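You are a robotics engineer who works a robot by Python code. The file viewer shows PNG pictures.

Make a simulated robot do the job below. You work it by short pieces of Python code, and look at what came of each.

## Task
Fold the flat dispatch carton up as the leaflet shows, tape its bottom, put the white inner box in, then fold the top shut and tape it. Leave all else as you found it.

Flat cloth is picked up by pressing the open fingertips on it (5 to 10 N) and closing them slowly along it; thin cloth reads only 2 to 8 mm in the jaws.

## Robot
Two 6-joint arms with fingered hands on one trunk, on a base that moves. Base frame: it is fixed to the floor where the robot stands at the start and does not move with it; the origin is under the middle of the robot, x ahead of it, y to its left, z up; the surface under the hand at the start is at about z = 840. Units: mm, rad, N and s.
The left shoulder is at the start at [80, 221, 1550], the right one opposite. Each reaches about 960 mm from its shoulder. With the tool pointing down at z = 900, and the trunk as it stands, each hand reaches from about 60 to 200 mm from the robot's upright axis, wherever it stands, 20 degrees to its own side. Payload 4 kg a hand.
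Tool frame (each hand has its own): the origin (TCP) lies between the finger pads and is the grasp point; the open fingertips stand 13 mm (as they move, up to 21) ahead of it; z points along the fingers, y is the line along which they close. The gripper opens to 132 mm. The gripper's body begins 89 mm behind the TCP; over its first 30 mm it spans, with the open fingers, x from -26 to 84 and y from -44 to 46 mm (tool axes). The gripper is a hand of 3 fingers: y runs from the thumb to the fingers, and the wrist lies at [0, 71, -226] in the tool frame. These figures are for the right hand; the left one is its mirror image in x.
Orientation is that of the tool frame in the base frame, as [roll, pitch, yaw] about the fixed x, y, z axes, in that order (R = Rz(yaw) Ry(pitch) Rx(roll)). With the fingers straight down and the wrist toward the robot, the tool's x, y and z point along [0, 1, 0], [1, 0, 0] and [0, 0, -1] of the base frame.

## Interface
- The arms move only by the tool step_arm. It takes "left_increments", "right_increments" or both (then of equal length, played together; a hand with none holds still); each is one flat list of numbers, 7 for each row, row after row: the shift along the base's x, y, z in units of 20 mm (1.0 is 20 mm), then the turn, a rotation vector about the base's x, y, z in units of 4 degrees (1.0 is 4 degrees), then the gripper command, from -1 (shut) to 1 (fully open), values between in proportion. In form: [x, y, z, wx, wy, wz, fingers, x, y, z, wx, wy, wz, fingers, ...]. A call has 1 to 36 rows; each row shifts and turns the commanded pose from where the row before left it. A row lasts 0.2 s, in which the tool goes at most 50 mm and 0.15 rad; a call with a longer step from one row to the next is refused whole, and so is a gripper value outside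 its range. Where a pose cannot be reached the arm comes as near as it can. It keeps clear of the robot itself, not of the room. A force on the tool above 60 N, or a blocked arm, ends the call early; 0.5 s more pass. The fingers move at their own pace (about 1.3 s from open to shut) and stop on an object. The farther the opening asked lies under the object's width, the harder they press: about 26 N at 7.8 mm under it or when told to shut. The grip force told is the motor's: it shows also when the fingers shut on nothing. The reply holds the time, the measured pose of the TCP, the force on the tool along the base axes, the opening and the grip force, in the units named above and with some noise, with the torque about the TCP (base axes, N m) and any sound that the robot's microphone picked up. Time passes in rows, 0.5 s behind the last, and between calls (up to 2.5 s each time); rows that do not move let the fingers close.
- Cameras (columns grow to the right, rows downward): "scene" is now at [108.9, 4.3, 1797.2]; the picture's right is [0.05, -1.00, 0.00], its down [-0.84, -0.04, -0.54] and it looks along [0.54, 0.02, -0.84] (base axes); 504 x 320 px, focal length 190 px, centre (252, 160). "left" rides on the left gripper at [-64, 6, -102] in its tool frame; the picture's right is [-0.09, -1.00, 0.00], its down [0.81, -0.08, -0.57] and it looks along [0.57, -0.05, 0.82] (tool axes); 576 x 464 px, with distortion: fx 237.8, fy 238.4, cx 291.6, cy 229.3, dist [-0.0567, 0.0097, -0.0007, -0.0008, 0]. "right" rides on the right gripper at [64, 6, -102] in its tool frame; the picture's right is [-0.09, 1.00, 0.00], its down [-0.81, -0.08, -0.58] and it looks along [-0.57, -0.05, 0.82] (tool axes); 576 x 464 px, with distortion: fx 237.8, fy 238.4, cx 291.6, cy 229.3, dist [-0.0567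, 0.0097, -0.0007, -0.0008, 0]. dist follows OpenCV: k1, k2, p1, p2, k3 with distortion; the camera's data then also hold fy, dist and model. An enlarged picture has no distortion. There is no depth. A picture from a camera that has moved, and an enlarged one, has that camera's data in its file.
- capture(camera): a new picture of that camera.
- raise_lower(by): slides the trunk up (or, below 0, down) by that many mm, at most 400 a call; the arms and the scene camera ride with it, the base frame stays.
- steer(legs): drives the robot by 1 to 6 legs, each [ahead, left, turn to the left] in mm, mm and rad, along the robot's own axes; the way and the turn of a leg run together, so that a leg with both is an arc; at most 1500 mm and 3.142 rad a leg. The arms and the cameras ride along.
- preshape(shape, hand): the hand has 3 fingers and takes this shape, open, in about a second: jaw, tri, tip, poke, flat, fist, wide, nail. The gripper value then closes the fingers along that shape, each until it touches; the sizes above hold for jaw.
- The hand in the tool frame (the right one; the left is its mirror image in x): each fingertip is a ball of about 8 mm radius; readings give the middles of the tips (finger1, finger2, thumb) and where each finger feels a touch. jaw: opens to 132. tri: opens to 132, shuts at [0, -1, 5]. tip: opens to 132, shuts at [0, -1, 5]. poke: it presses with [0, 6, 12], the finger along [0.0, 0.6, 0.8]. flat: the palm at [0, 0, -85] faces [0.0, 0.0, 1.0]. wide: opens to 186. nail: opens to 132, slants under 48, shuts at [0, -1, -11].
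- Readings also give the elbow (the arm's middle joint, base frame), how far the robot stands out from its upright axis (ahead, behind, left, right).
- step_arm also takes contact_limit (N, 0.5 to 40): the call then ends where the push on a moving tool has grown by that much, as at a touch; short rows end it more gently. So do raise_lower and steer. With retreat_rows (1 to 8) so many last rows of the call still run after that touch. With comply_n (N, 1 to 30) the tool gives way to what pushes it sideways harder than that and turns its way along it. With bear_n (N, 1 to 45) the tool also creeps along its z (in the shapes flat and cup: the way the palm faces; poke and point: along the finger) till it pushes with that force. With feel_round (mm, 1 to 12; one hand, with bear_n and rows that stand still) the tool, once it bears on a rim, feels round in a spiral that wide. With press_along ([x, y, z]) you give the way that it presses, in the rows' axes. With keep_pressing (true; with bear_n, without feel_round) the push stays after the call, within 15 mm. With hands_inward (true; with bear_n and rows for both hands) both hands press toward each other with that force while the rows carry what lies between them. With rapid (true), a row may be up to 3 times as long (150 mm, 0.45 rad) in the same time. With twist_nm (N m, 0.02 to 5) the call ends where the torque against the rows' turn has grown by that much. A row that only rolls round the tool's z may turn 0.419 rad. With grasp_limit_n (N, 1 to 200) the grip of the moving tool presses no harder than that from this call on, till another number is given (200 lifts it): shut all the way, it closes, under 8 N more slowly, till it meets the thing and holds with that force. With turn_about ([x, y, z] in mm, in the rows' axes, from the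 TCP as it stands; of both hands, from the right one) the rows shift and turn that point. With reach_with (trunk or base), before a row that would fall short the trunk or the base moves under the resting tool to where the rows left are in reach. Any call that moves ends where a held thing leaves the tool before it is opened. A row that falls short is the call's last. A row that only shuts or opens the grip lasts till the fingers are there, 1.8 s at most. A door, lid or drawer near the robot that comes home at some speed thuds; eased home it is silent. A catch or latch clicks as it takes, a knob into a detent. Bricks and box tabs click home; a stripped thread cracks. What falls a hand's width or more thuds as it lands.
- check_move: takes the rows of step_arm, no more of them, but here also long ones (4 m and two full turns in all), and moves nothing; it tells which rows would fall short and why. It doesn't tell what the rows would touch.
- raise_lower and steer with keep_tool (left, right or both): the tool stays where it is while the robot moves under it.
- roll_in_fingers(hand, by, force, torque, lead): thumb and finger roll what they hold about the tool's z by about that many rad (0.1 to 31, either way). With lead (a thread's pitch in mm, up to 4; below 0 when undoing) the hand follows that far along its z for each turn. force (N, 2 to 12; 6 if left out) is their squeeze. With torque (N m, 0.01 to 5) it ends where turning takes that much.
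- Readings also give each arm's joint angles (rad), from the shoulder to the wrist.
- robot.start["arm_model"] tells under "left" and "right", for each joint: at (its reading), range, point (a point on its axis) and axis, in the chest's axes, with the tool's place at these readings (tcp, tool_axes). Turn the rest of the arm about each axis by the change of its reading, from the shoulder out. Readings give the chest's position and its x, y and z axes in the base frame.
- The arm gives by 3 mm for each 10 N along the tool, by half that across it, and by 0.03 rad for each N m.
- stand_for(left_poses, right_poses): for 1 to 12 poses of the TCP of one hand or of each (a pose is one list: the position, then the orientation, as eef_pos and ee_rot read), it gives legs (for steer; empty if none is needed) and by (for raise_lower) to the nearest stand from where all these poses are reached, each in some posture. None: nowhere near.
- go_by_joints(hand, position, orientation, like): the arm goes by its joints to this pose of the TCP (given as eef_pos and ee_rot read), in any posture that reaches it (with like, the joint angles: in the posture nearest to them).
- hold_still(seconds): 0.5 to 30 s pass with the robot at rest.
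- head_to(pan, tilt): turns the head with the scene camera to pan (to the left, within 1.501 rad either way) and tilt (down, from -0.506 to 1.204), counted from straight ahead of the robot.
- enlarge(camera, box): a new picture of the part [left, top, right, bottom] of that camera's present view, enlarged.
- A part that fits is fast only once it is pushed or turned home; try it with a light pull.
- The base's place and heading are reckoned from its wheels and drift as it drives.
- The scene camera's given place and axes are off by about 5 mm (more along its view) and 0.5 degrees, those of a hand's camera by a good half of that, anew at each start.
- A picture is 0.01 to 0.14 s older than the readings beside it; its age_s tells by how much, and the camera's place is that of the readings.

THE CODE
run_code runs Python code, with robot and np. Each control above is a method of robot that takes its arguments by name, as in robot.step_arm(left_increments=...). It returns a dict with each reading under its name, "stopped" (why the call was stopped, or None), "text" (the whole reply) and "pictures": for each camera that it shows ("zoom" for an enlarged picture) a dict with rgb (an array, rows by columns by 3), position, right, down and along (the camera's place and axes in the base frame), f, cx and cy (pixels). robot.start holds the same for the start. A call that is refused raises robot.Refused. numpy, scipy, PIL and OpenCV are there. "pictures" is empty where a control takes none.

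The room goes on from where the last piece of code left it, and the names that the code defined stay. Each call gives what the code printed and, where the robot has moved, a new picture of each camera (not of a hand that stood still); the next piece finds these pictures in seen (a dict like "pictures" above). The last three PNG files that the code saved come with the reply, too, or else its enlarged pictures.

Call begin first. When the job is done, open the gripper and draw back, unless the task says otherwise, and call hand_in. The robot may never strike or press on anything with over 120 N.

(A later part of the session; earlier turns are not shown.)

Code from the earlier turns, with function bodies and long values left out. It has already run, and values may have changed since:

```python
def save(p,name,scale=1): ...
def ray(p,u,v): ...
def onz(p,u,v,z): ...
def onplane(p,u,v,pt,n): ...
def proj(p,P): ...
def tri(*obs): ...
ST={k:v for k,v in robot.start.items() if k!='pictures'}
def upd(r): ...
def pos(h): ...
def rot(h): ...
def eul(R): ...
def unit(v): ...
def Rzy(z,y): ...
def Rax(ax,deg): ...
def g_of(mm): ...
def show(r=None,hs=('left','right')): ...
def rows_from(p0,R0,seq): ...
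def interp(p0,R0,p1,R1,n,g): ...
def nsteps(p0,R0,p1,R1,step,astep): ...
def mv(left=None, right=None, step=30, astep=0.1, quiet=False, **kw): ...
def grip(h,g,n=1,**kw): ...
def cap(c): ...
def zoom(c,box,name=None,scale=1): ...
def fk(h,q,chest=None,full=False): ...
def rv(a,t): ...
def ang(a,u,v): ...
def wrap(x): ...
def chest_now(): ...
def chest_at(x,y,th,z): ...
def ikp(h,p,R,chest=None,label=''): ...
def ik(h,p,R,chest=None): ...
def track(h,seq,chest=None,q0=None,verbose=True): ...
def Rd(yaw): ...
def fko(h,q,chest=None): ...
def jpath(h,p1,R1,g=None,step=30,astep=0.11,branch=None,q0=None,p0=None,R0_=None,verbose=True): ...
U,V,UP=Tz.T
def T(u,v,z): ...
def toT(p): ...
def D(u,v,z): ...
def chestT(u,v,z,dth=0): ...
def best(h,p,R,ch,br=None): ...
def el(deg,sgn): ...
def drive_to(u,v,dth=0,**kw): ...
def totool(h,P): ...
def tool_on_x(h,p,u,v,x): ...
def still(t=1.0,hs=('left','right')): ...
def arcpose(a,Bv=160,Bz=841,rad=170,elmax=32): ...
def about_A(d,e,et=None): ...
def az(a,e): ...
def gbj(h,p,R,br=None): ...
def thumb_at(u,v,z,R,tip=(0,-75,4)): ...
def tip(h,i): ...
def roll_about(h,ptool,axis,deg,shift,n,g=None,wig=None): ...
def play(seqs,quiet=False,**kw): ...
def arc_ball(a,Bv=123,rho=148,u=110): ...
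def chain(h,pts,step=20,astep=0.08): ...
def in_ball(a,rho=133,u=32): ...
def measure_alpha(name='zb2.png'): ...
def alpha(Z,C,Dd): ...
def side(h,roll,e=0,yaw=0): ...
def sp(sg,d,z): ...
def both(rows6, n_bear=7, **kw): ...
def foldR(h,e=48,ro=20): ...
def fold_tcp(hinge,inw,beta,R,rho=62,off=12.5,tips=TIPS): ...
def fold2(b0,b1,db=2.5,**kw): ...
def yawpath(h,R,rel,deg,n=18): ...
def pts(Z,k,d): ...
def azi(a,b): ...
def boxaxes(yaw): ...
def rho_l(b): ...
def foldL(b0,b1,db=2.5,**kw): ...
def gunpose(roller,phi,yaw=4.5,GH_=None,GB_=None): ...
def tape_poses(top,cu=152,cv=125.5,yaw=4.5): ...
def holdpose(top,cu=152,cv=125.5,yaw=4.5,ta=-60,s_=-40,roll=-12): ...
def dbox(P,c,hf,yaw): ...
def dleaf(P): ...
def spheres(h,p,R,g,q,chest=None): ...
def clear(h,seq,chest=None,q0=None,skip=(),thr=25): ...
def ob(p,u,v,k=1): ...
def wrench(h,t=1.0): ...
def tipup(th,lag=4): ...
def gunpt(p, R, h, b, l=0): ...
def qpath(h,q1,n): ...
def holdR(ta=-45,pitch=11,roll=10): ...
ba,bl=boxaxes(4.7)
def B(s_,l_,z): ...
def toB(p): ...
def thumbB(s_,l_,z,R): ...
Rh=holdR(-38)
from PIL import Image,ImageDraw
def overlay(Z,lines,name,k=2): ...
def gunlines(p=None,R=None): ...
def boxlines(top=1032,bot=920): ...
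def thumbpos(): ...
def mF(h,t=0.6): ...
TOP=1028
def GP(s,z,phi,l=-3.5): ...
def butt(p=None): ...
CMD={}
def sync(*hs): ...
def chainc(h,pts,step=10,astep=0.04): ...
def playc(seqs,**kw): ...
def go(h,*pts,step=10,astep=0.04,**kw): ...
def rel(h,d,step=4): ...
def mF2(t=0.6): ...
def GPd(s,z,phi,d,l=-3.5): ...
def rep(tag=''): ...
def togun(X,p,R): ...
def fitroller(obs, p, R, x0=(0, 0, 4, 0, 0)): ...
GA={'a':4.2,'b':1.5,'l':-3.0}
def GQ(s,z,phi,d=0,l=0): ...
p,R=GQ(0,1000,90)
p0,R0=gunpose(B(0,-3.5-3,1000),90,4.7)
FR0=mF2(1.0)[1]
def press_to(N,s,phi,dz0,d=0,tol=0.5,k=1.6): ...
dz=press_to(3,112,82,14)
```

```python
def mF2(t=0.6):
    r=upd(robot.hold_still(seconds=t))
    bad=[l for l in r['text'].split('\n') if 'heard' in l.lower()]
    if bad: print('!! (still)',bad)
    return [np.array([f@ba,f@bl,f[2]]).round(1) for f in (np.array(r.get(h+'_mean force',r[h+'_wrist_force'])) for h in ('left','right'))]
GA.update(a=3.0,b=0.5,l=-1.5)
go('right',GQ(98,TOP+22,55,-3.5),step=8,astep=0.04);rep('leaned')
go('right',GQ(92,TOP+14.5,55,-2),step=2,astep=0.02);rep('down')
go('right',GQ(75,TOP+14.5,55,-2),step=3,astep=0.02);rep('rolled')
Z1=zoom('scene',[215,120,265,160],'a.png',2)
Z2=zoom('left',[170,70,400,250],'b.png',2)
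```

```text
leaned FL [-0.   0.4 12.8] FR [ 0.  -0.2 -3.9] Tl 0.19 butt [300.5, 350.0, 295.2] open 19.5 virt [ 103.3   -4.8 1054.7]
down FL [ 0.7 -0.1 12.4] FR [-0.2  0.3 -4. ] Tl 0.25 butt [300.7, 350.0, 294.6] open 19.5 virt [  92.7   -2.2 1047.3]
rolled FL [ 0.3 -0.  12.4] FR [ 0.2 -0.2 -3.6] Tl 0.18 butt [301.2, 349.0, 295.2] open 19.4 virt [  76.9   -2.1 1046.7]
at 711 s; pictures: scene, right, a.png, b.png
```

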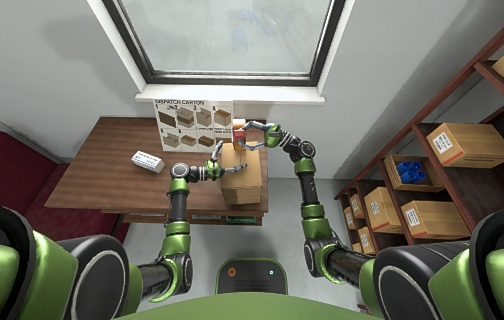

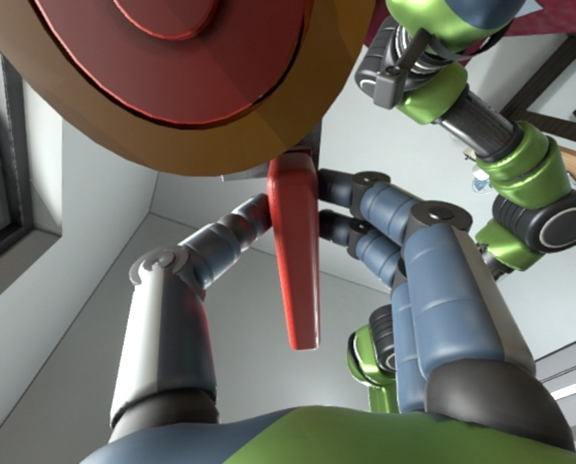

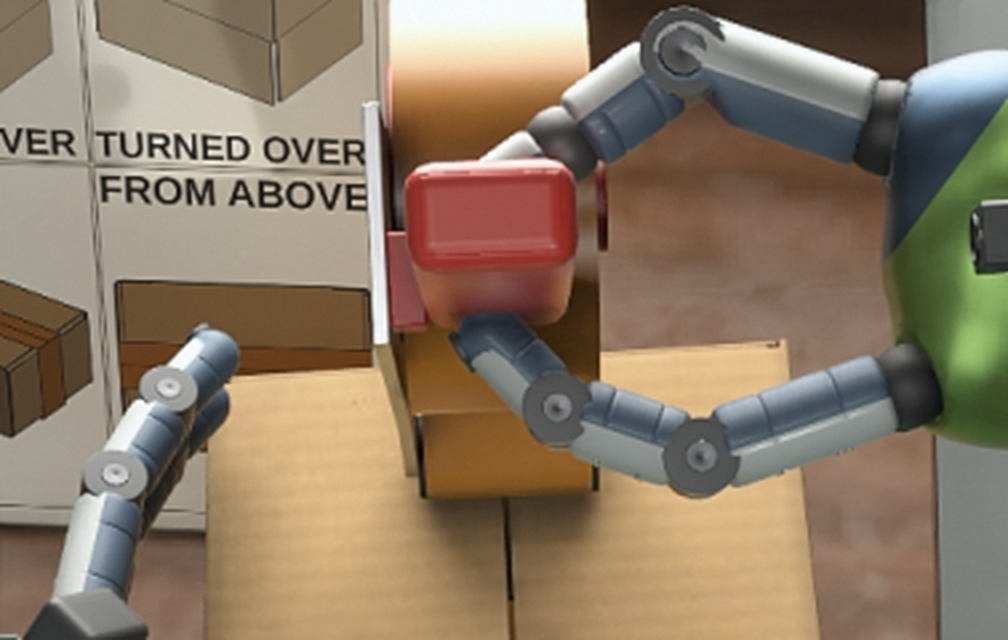

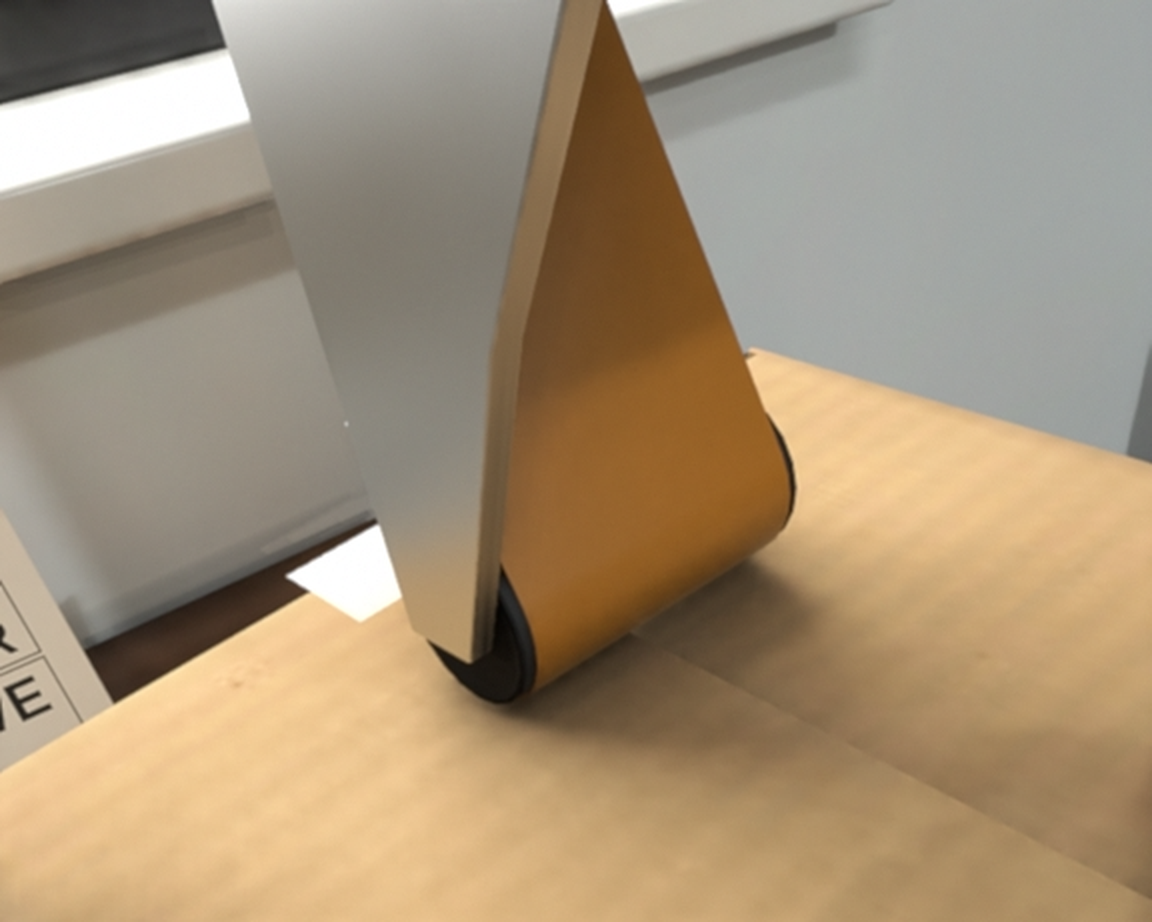

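```python
tiles=[]
s_=75
for d in (1,3,5,7):
    go('right',GQ(s_,TOP+14.5,55,d),step=2,astep=0.02)
    s_-=6
    go('right',GQ(s_,TOP+14.5,55,d),step=2,astep=0.02);rep((s_,d))
    Z=zoom('left',[190,140,350,260]);tiles.append(np.array(Z['rgb']).astype('uint8'))
Image.fromarray(np.vstack([np.hstack(tiles[:2]),np.hstack(tiles[2:])])).save('a.png')
```

```text
(69, 1) FL [ 0.4  0.3 12.4] FR [-0.3 -0.5 -1. ] Tl -0.01 butt [306.5, 348.0, 296.0] open 19.5 virt [  60.4   -2.2 1040.9]
(63, 3) FL [ 0.2  0.3 12.2] FR [ 0.3 -0.1 -0.4] Tl -0.09 butt [309.9, 349.0, 296.9] open 19.8 virt [  48.4   -2.6 1039.4]
!! ['heard: rip']
(57, 5) FL [ 0.4  0.3 12.2] FR [ 0.4 -0.3  1.5] Tl -0.29 butt [316.1, 348.0, 298.2] open 19.4 virt [  37.3   -2.1 1036.3]
(51, 7) FL [ 0.8  0.5 11.8] FR [ 0.9 -0.1  2.6] Tl -0.39 butt [320.8, 348.0, 299.4] open 19.3 virt [  25.7   -2.6 1033.9]
at 722 s; pictures: scene, right, a.png
```

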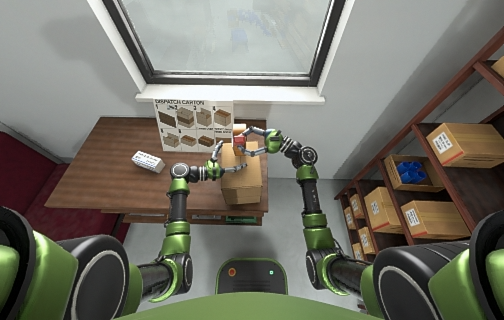

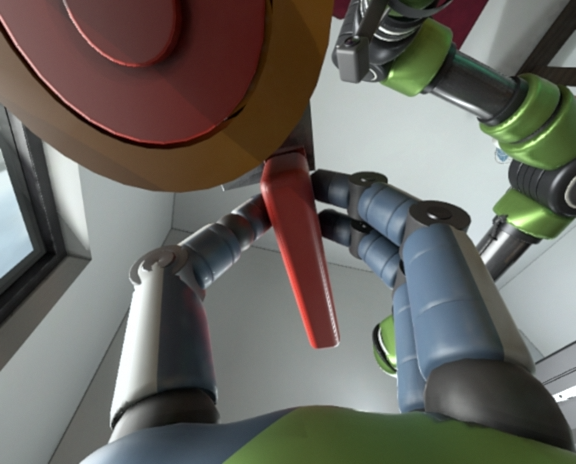

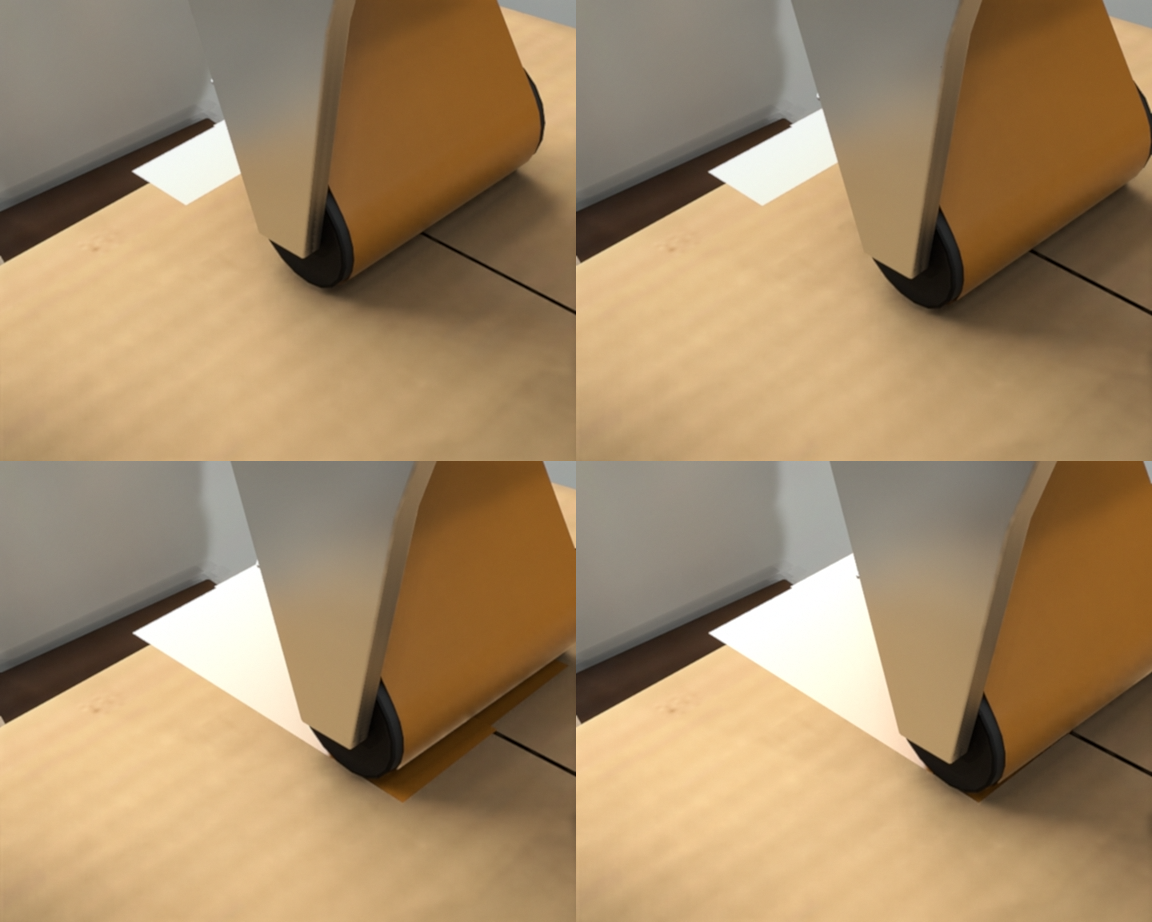

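```python
go('right',GQ(51,TOP+14.5,55,6),step=2,astep=0.02)
go('left',(thumbB(-14,-16,1050,Rh),Rh),step=4);rep('thumb up')
go('left',(thumbB(-14,60,1050,Rh),Rh),step=12)
go('left',(thumbB(-14,60,1038,Rh),Rh),step=4)
for k in range(6):
    FL,FR=mF2();print(FL,thumbpos(),ST.get('left_touch'))
    if FL[2]>9:break
    rel('left',-UP*1.5)
rep()
Z1=zoom('scene',[200,115,290,205],'a.png',2)
p=cap('left');save(p,'b.png',2)
```

```text
thumb up FL [-0.1 -0.  -0. ] FR [-0.3 -0.1  3.9] Tl -0.30 butt [318.1, 348.0, 298.8] open 19.3 virt [  29.    -2.7 1035. ]
[-0.  -0.1 -0.3] [ -14.2   59.7 1038.3] [None, None, [5.8, -83.6, 8.8]]
[-0.2  0.   1.6] [ -13.4   58.3 1036.4] [None, None, [7.2, -78.7, 6.7]]
[ 0.4 -1.   3.7] [ -14.8   58.7 1036.7] [None, None, [6.6, -81.1, 7.7]]
[ 0.4 -0.1  6.8] [ -15.    58.7 1036.6] [None, None, [5.9, -82.3, 9.1]]
[-0.2 -0.7  8.7] [ -15.1   59.1 1036.8] [None, None, [5.8, -81.2, 8.7]]
[ 0.2 -0.6 11.2] [ -14.3   59.2 1036.6] [None, None, [6.3, -82.9, 9.1]]
 FL [-0.3 -0.4 10.8] FR [0.2 0.3 3.5] Tl -0.33 butt [318.0, 348.0, 298.6] open 19.8 virt [  28.9   -2.9 1034.9]
at 735 s; pictures: scene, left, a.png, b.png
```

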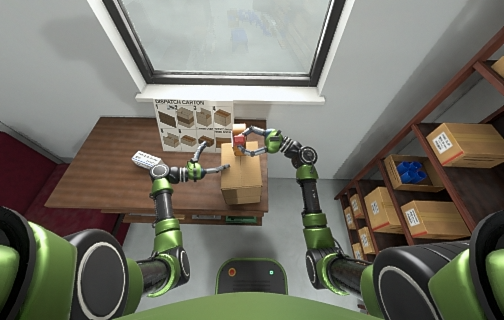

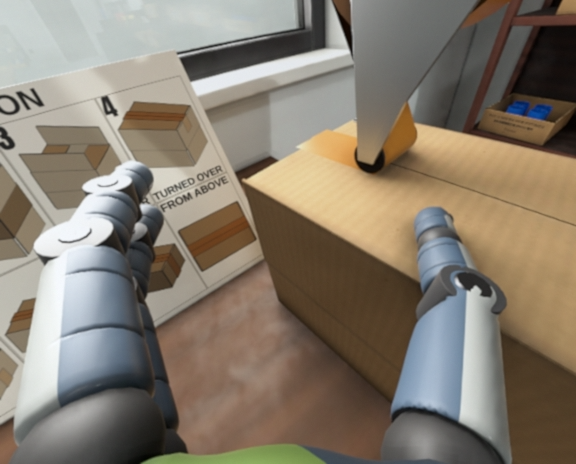

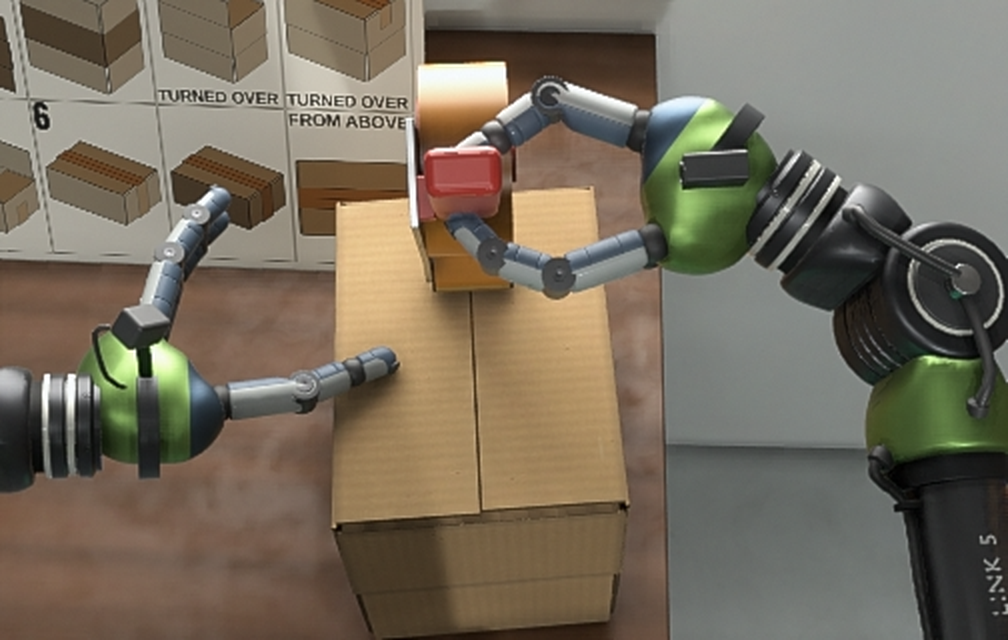

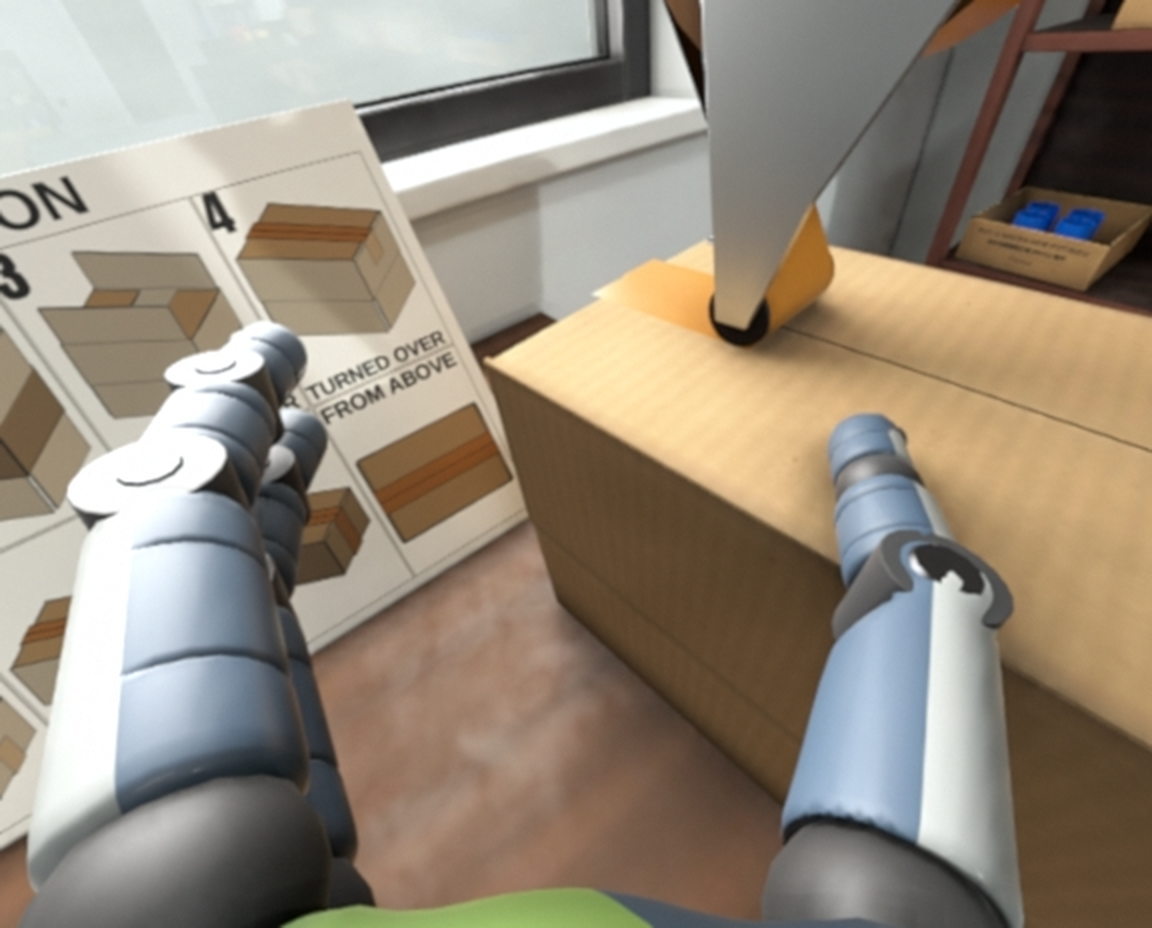

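```python
print({n:toB(onz(Z1,uv[0]/2,uv[1]/2,1028)) for n,uv in {'seam mid':(471,295),'near':(481,511),'FR':(594,187),'NR':(626,502),'NL':(333,523),'FL':(337,203)}.items()})
go('right',GQ(51,TOP+14.5,55,2.0),step=2,astep=0.02);rep('d2')
s_=51
for k in range(4):
    s_-=6
    go('right',GQ(s_,TOP+14.5,55,2.0),step=1.5,astep=0.02);rep((s_,2.0))
Z=zoom('left',[280,100,440,220],'a.png',2)
```

```text
{'seam mid': array([  38.3,    0.1, 1028. ]), 'near': array([-114.6,    0.7, 1028. ]), 'FR': array([ 120.7,  -87.5, 1028. ]), 'NR': array([-115.2,  -84.7, 1028. ]), 'NL': array([-115.6,   87.2, 1028. ]), 'FL': array([ 120.1,   87.5, 1028. ])}
d2 FL [-0.6 -0.  11.1] FR [ 0.3  0.1 -1.6] Tl 0.01 butt [308.6, 350.0, 296.5] open 19.8 virt [  38.7   -3.7 1039.2]
(45, 2.0) FL [-0.  -0.4 11. ] FR [ 0.1 -0.4 -0. ] Tl -0.02 butt [309.6, 350.0, 296.7] open 19.8 virt [  33.1   -2.2 1039.1]
(39, 2.0) FL [-0.2 -0.  11. ] FR [ 0.2  0.2 -1.4] Tl -0.03 butt [310.1, 350.0, 297.1] open 19.5 virt [  27.3   -2.4 1038.9]
(33, 2.0) FL [-0.8  0.3 10.3] FR [ 0.4  0.1 -1.2] Tl -0.01 butt [308.7, 350.0, 297.0] open 19.5 virt [  20.9   -3.1 1039.2]
(27, 2.0) FL [-1.  -0.  10.1] FR [ 0.3 -0.2 -1.2] Tl -0.03 butt [309.8, 350.0, 297.0] open 20.2 virt [  14.3   -2.3 1039.3]
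at 745 s; pictures: scene, right, a.png
```

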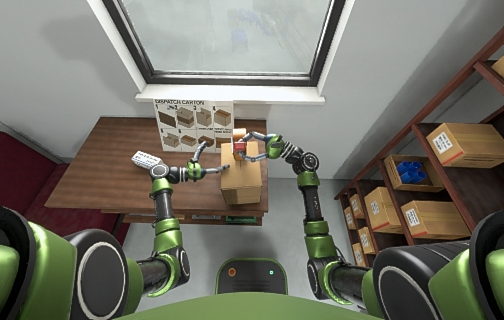

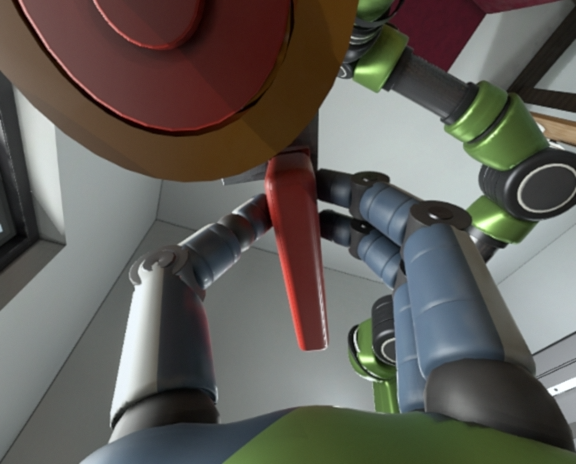

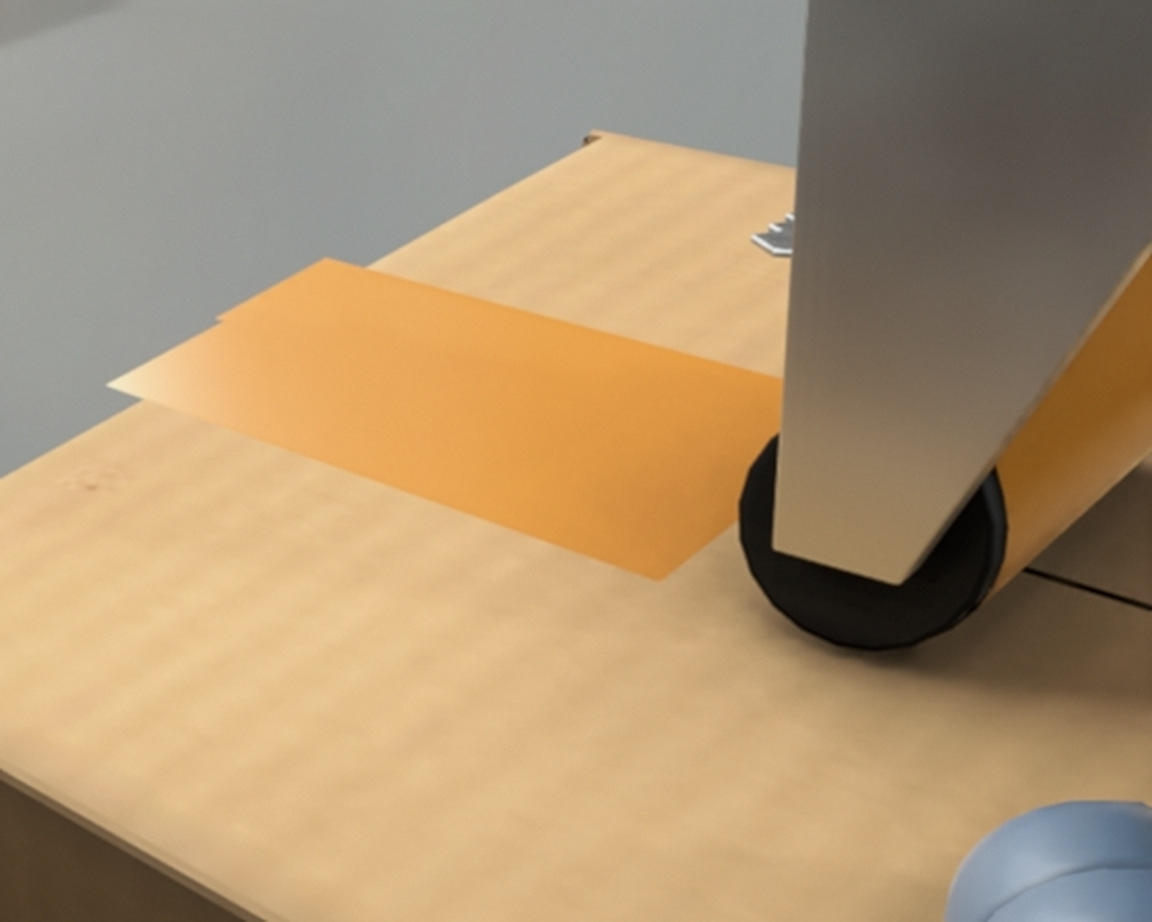

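```python
def go_heard(h,*pts,**kw):
    r=go(h,*pts,**kw);return 'heard' in r['text']
for d in np.arange(2.4,5.5,0.4):
    hd=go_heard('right',GQ(27,TOP+14.5,55,d),step=1.5,astep=0.02)
    r=upd(robot.hold_still(seconds=1.0));hd2='heard' in r['text']
    print(round(d,1),np.round(r['right_mean force'],2),hd,hd2)
    if hd or hd2:break
print(FR0)
```

```text
2.4 [-0.1  0.1  0.6] False True
[-0.2  0.2 -4.1]
at 747 s; pictures: scene
```

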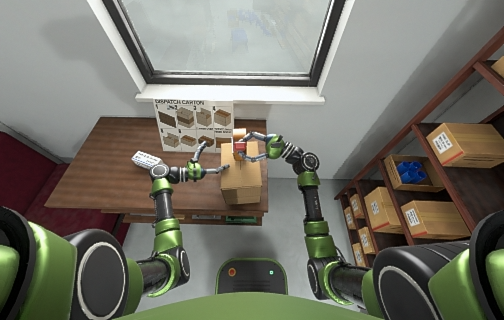

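```python
go('right',GQ(27,TOP+14.5,55,5.5),step=2,astep=0.02)
for s_ in (-5,-40,-75,-106):
    go('right',GQ(s_,TOP+14.5,55,5.5),step=3,astep=0.02);rep(s_)
Z1=zoom('scene',[200,125,290,215],'a.png',2)
p=cap('left');save(p,'b.png',2)
```

```text
!! ['heard: rip, rip']
-5 FL [-0.8 -0.3 10. ] FR [0.5 0.4 1. ] Tl -0.17 butt [314.4, 347.0, 297.9] open 20.3 virt [ -27.4   -3.  1037.2]
!! ['heard: rip, rip']
-40 FL [-1.   0.  10.4] FR [0.5 0.  0.8] Tl -0.26 butt [316.4, 346.0, 298.7] open 19.8 virt [ -61.4   -1.  1036.5]
!! ['heard: rip, rip']
-75 FL [-0.9  0.2  9.9] FR [ 0.6 -0.   0.6] Tl -0.23 butt [316.8, 346.0, 298.8] open 19.7 virt [ -98.1   -2.3 1036.4]
!! ['heard: rip']
-106 FL [-0.4  0.1 10.1] FR [0.3 0.2 0.8] Tl -0.20 butt [315.8, 345.0, 298.7] open 19.7 virt [-128.8   -3.3 1036. ]
at 761 s; pictures: scene, right, a.png, b.png
```

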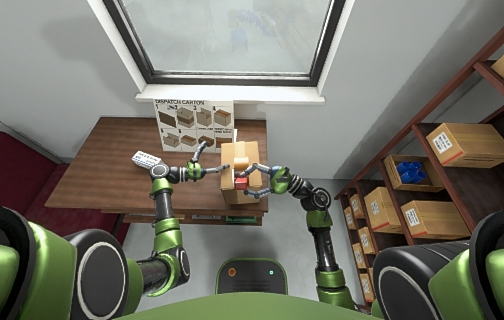

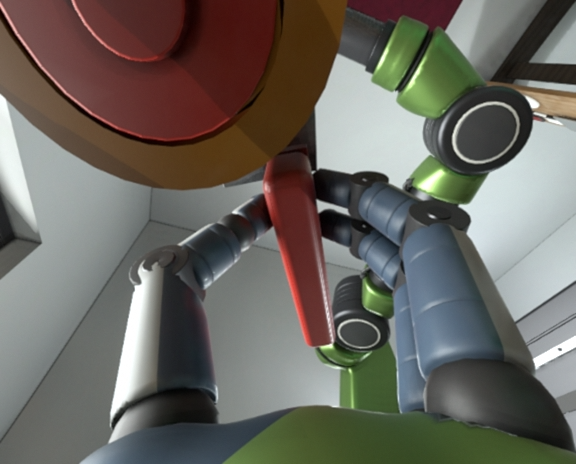

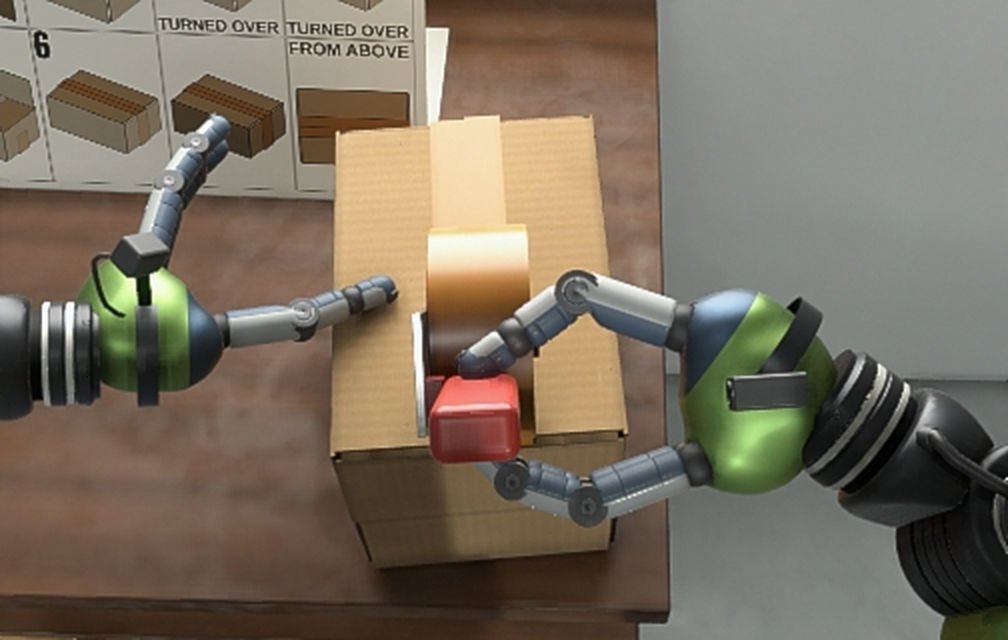

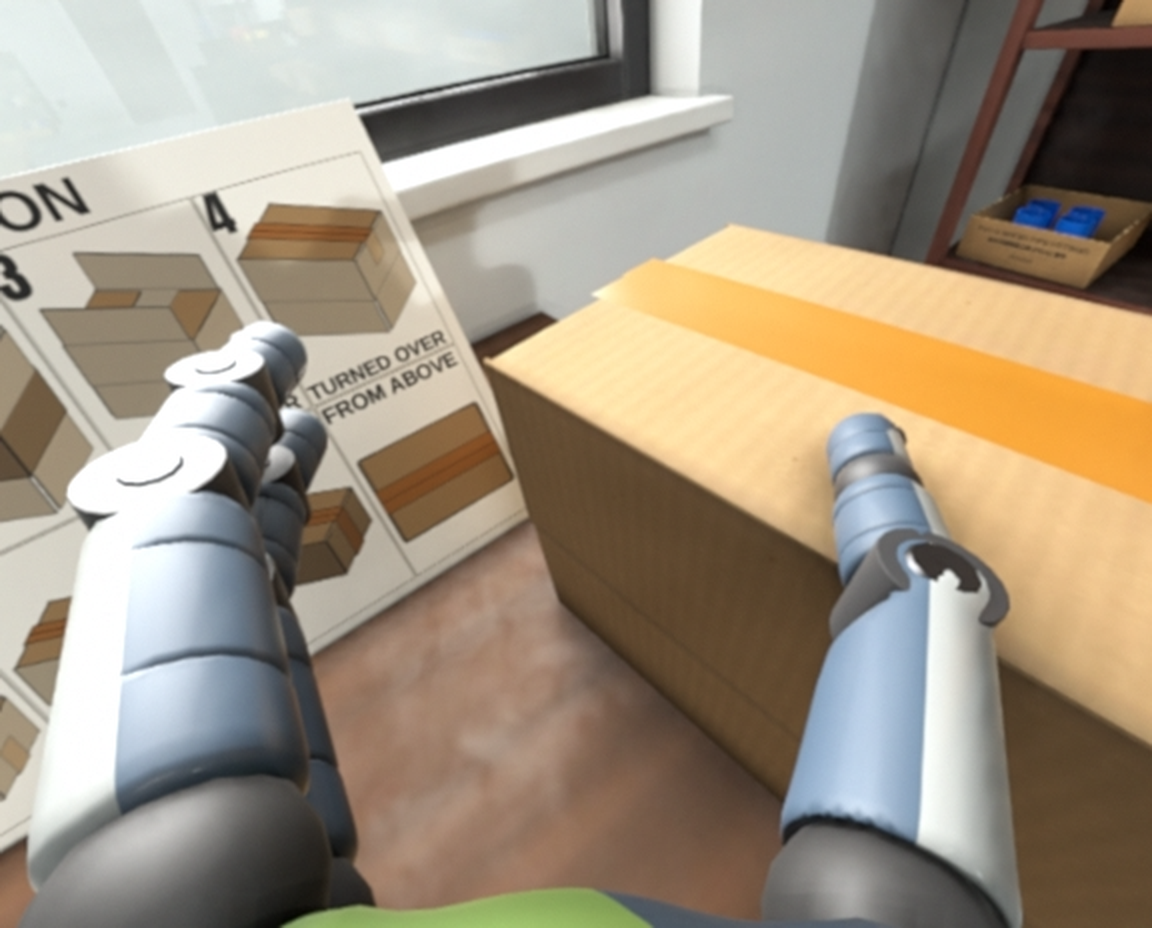

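```python
r=upd(robot.hold_still(seconds=0.5));print([l for l in r['text'].split('\n') if 'stands' in l or 'chest' in l or 'trunk' in l])
PS=[GQ(-110,TOP+14,55),GQ(-130,TOP+10,25),GQ(-136,TOP-10,0,-7),GQ(-136,TOP-48,-3,-8),GQ(-136,TOP-48,-8,-8),GQ(-140,TOP-50,40),GQ(-140,TOP-50,75)]
print([toT(p) for p,R in PS])
PL=[(thumbB(-14,60,TOP+8,Rh),Rh)]
for bu in (-400,-450,-500,-550):
    for cz in (1506,1440,1380):
        ch=chestT(bu,70,cz,0)
        def mm(h,p,R,br):
            s=[x for x in ik(h,p,R,ch) if np.sign(x[1][5])==br]
            return (float(round(s[0][0],2)),float(round(s[0][1][3],1))) if s else None
        print(bu,cz,[mm('right',*P,1) for P in PS],[mm('left',*P,-1) for P in PL])
```

```text
['trunk travel left (down, up): [-758.0, 82.0]', 'stands out: [638.0, 290.0, 414.0, 298.0]', 'chest position: [202.6, -318.2, 1506.3]', 'chest axes: [[0.9957, 0.0931, -0.0003], [-0.0931, 0.9957, -0.0002], [0.0003, 0.0002, 1.0]]']
[array([ -35.1,  104.4, 1214.8]), array([-130.4,   96.6, 1147.6]), array([-168. ,   93.5, 1051.5]), array([-169.5,   93.4, 1003.6]), array([-170.8,   93.3,  987.1]), array([-106.8,   98.5, 1124.2]), array([  -1.2,  107.2, 1167.8])]
-400 1506 [(0.4, 2.2), (0.56, 2.0), (0.17, 1.6), (0.05, 1.4), (-0.02, 1.3), (0.61, 2.0), (0.52, 2.0)] [(0.26, 1.6)]
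-400 1440 [(0.23, 2.3), (0.35, 2.2), (0.28, 1.9), (0.16, 1.7), (0.09, 1.6), (0.4, 2.2), (0.35, 2.2)] [(0.22, 1.8)]
-400 1380 [(0.1, 2.5), (0.18, 2.4), (0.38, 2.1), (0.26, 1.9), (0.19, 1.8), (0.23, 2.3), (0.21, 2.4)] [(0.18, 1.9)]
-450 1506 [(0.51, 2.1), (0.64, 1.9), (0.18, 1.5), (0.05, 1.3), (-0.02, 1.2), (0.69, 1.9), (0.63, 1.9)] [(0.31, 1.4)]
-450 1440 [(0.35, 2.2), (0.44, 2.1), (0.29, 1.8), (0.17, 1.6), (0.09, 1.5), (0.49, 2.1), (0.47, 2.1)] [(0.26, 1.6)]
-450 1380 [(0.23, 2.3), (0.27, 2.3), (0.4, 2.0), (0.27, 1.8), (0.19, 1.8), (0.32, 2.2), (0.34, 2.2)] [(0.23, 1.8)]
-500 1506 [(0.63, 1.9), (0.73, 1.8), (0.18, 1.4), (0.05, 1.2), (-0.03, 1.1), (0.79, 1.8), (0.76, 1.8)] [(0.35, 1.2)]
-500 1440 [(0.48, 2.1), (0.53, 2.0), (0.3, 1.7), (0.17, 1.5), (0.09, 1.4), (0.59, 2.0), (0.6, 2.0)] [(0.31, 1.4)]
-500 1380 [(0.36, 2.2), (0.38, 2.2), (0.41, 1.9), (0.28, 1.7), (0.2, 1.7), (0.43, 2.1), (0.48, 2.1)] [(0.27, 1.6)]
-550 1506 [(0.77, 1.8), (0.73, 1.7), (0.18, 1.3), (0.04, 1.1), (-0.04, 1.0), (0.86, 1.7), (0.91, 1.7)] [(0.4, 1.0)]
-550 1440 [(0.62, 1.9), (0.65, 1.9), (0.3, 1.6), (0.17, 1.4), (0.09, 1.3), (0.71, 1.9), (0.75, 1.8)] [(0.35, 1.2)]
-550 1380 [(0.51, 2.1), (0.5, 2.1), (0.42, 1.8), (0.28, 1.6), (0.2, 1.6), (0.55, 2.0), (0.63, 1.9)] [(0.31, 1.4)]
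at 762 s; pictures: scene
```

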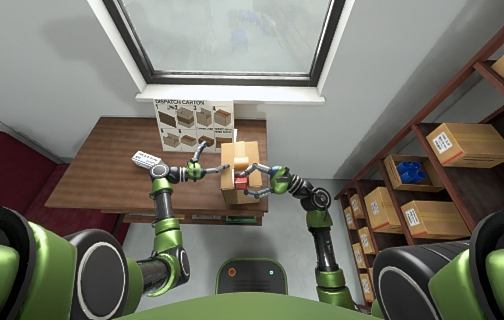

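```python
print(toT(np.array([0,0,0.])))
playc({'right':chainc('right',[GQ(-106,TOP+18,55,-2),GQ(-108,TOP+26,55,-3)],step=3,astep=0.03),'left':chainc('left',[(thumbB(-14,60,1046,Rh),Rh)],step=3)})
rep('lifted')
r=upd(robot.steer(legs=[[-100,0,0]],keep_tool='both'));show(r);print(ST['robot x, y, heading'])
r=upd(robot.raise_lower(by=-100,keep_tool='both'));show(r);print(ST['chest position'],thumbpos(),toB(pos('right')),toB(CMD['right'][0]))
sync()
Z1=zoom('scene',[205,100,285,180],'a.png',2)
```

```text
[-568.9  404.1    0. ]
lifted FL [ 0.  -0.3 -0.3] FR [ 0.   0.  -3.9] Tl 0.24 butt [301.6, 349.0, 296.5] open 20.4 virt [-106.5   -3.5 1056.6]
left p [ 761.9  -97.4 1063.1] z [0.83, -0.54, -0.16] y [0.56, 0.8, 0.22] F [-0.4, -0.5, 0.4] T [0.03, -0.02, -0.02] open 132.0 gf 0.1 q [0.29, 0.29, 0.0, 1.26, 1.31, -1.66, -0.11]
right p [ 561.  -253.3 1227.8] z [-0.16, 0.99, -0.01] y [-0.81, -0.14, -0.57] F [0.3, 0.1, -4.5] T [-0.07, 0.21, -0.02] open 19.7 gf 26.0 q [-0.06, -0.1, 0.0, 1.96, -1.31, 0.92, -0.41]
right_touch: [[12.4, 10.2, 4.3], [-11.5, 9.4, 3.7], [1.2, -13.4, 3.0]]
[102.2, -330.2, 0.092]
left p [ 760.6  -96.3 1063.1] z [0.83, -0.54, -0.16] y [0.56, 0.8, 0.22] F [0.2, 0.4, 0.3] T [0.01, -0.01, 0.02] open 132.0 gf 0.0 q [0.29, 0.29, 0.0, 1.55, 1.34, -1.73, 0.17]
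right p [ 559.2 -253.7 1228. ] z [-0.16, 0.99, -0.01] y [-0.81, -0.14, -0.57] F [-0.1, 0.6, -4.3] T [-0.07, 0.23, -0.01] open 19.7 gf 26.6 q [-0.06, -0.02, 0.0, 2.17, -1.55, 0.88, -0.03]
right_touch: [[12.2, 10.3, 4.0], [-10.9, 8.8, 4.2], [-0.1, -13.2, 3.0]]
[106.5, -326.1, 1408.8] [ -12.9   59.7 1046.3] [-189.2   -6.9 1228. ] [-188.1   -5.  1226.8]
at 770 s; pictures: scene, right, left, a.png
```

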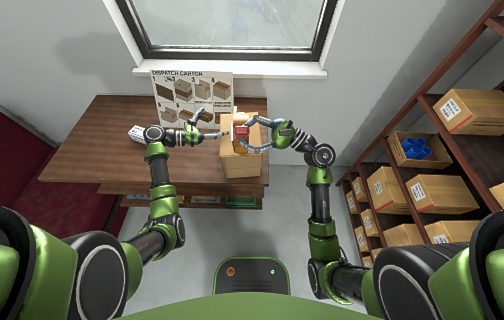

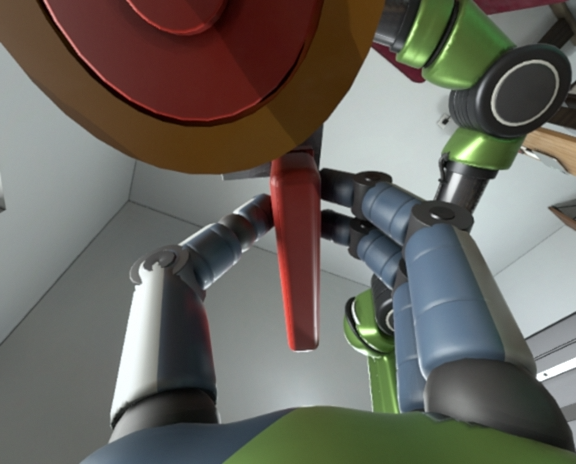

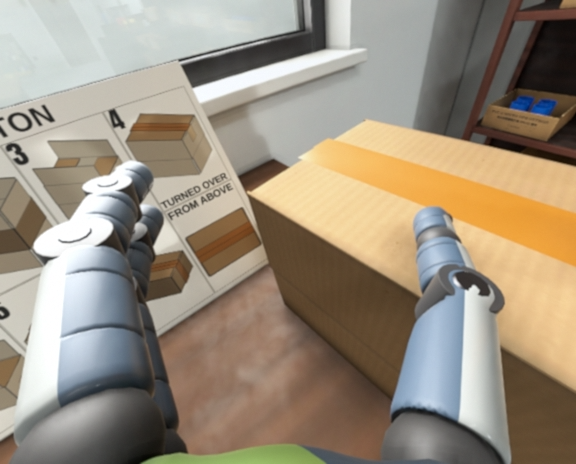

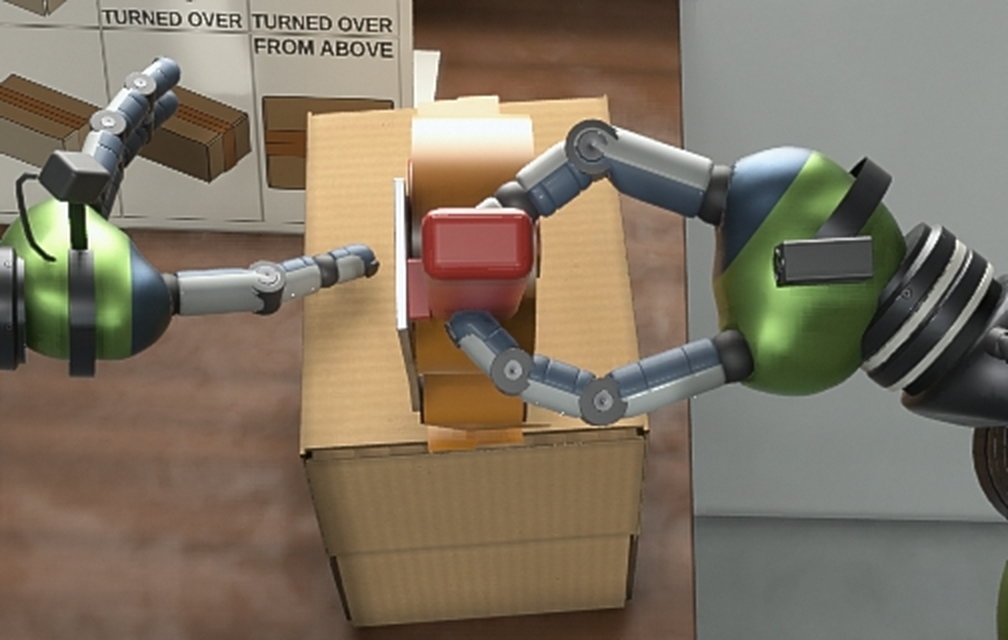

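```python
go('left',(thumbB(-14,60,1036,Rh),Rh),step=4)
for k in range(8):
    FL,FR=mF2();
    if FL[2]>11:break
    rel('left',-UP*1.5)
print(FL,thumbpos())
def sag(phi): return -5.0*np.cos(np.radians(phi))
seq=chainc('right',[GQ(-124,TOP+28,42,sag(42)),GQ(-138,TOP+22,28,sag(28)),GQ(-147,TOP+8,12,sag(12)),GQ(-147,TOP-12,-3,sag(-3))],step=8,astep=0.035)
clear('right',seq)
playc({'right':seq});rep('round');show(None,('right',))
Z1=zoom('scene',[205,135,285,215],'a.png',2)
```

```text
[ 2.   0.4 13.8] [ -12.6   59.8 1036.8]
right clearance ok
round FL [ 3.  -0.1 13.9] FR [-0.1 -0.1 -4.3] Tl 0.30 butt [298.4, 348.0, 295.1] open 19.8 virt [-146.9   -4.1 1028. ]
right p [ 414.2 -278.  1039.7] z [-0.16, 0.99, 0.0] y [0.09, 0.02, -1.0] F [-0.3, -0.5, -4.2] T [-0.07, 0.29, 0.01] open 19.8 gf 25.7 q [-0.06, -0.32, 0.0, 1.79, -0.88, 1.7, -1.71]
at 785 s; pictures: scene, right, left, a.png
```

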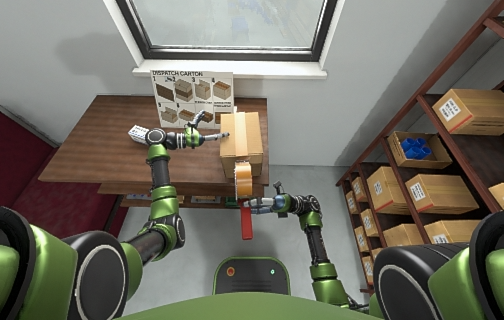

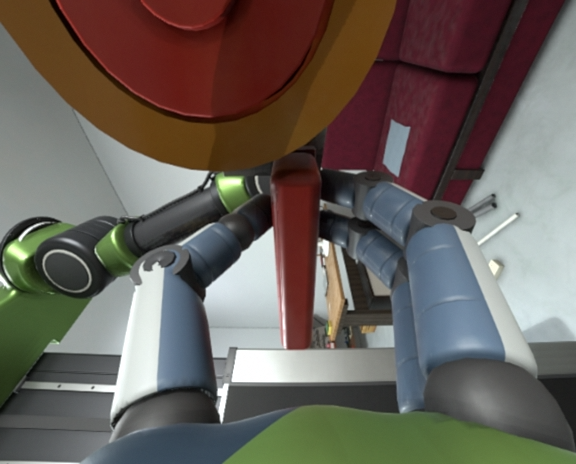

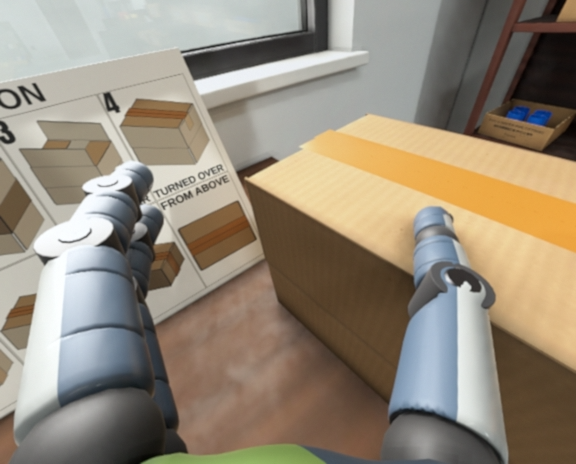

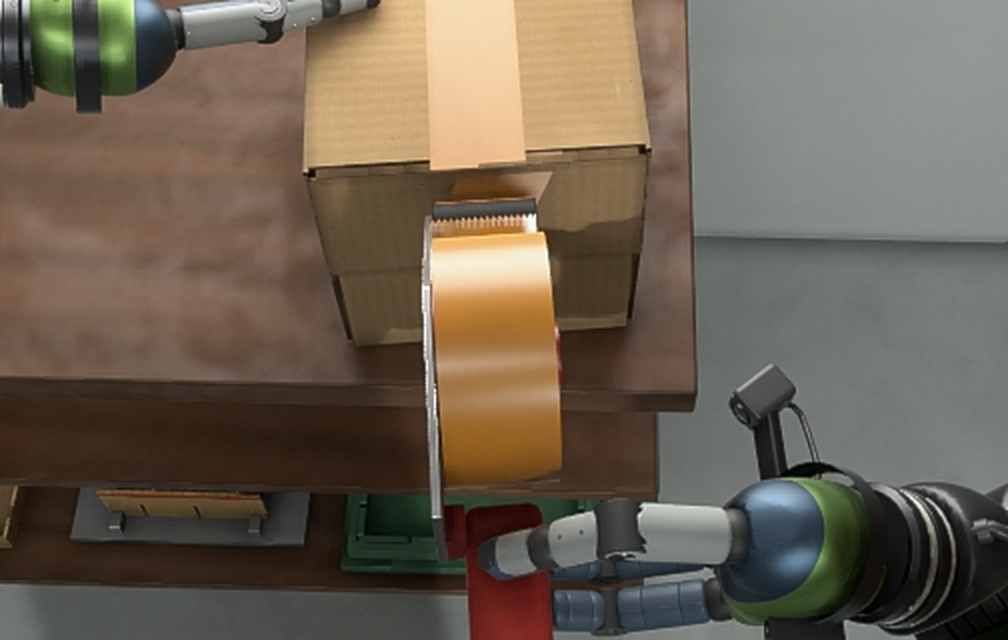

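```python
def near(s,dz,phi=-3): return GQ(s,TOP+dz,phi,-3.5)
s_=-141
while s_<-124:
    go('right',near(s_,-14),step=2,astep=0.02);FL,FR=mF2(0.5);print(s_,FL,FR)
    if -FR[0]>5:break
    s_+=1.5 if -FR[0]<3 else 1.0
rep()
Z1=zoom('scene',[215,150,270,195],'a.png',2)
```

```text
-141 [ 2.7 -0.1 13.8] [-0.  -0.2 -4. ]
-139.5 [ 2.4 -0.1 13.8] [-0.3  0.  -3.8]
-138.0 [ 2.6  0.3 14. ] [ 0.2  0.1 -4.1]
-136.5 [ 2.3  0.6 13.8] [-0.   0.  -3.7]
-135.0 [ 2.3 -0.1 13.4] [-1.5 -0.2 -4.3]
-133.5 [ 2.5  0.1 13.4] [-2.2 -0.2 -4.1]
!! ['heard: rip']
-132.0 [ 2.6  0.2 13.4] [-5.3  0.1 -3.6]
 FL [ 2.6  0.2 13.6] FR [-5.7 -0.  -3.3] Tl 0.41 butt [293.9, 348.0, 294.0] open 19.8 virt [-133.6   -2.6 1019.9]
at 794 s; pictures: scene, right, a.png
```

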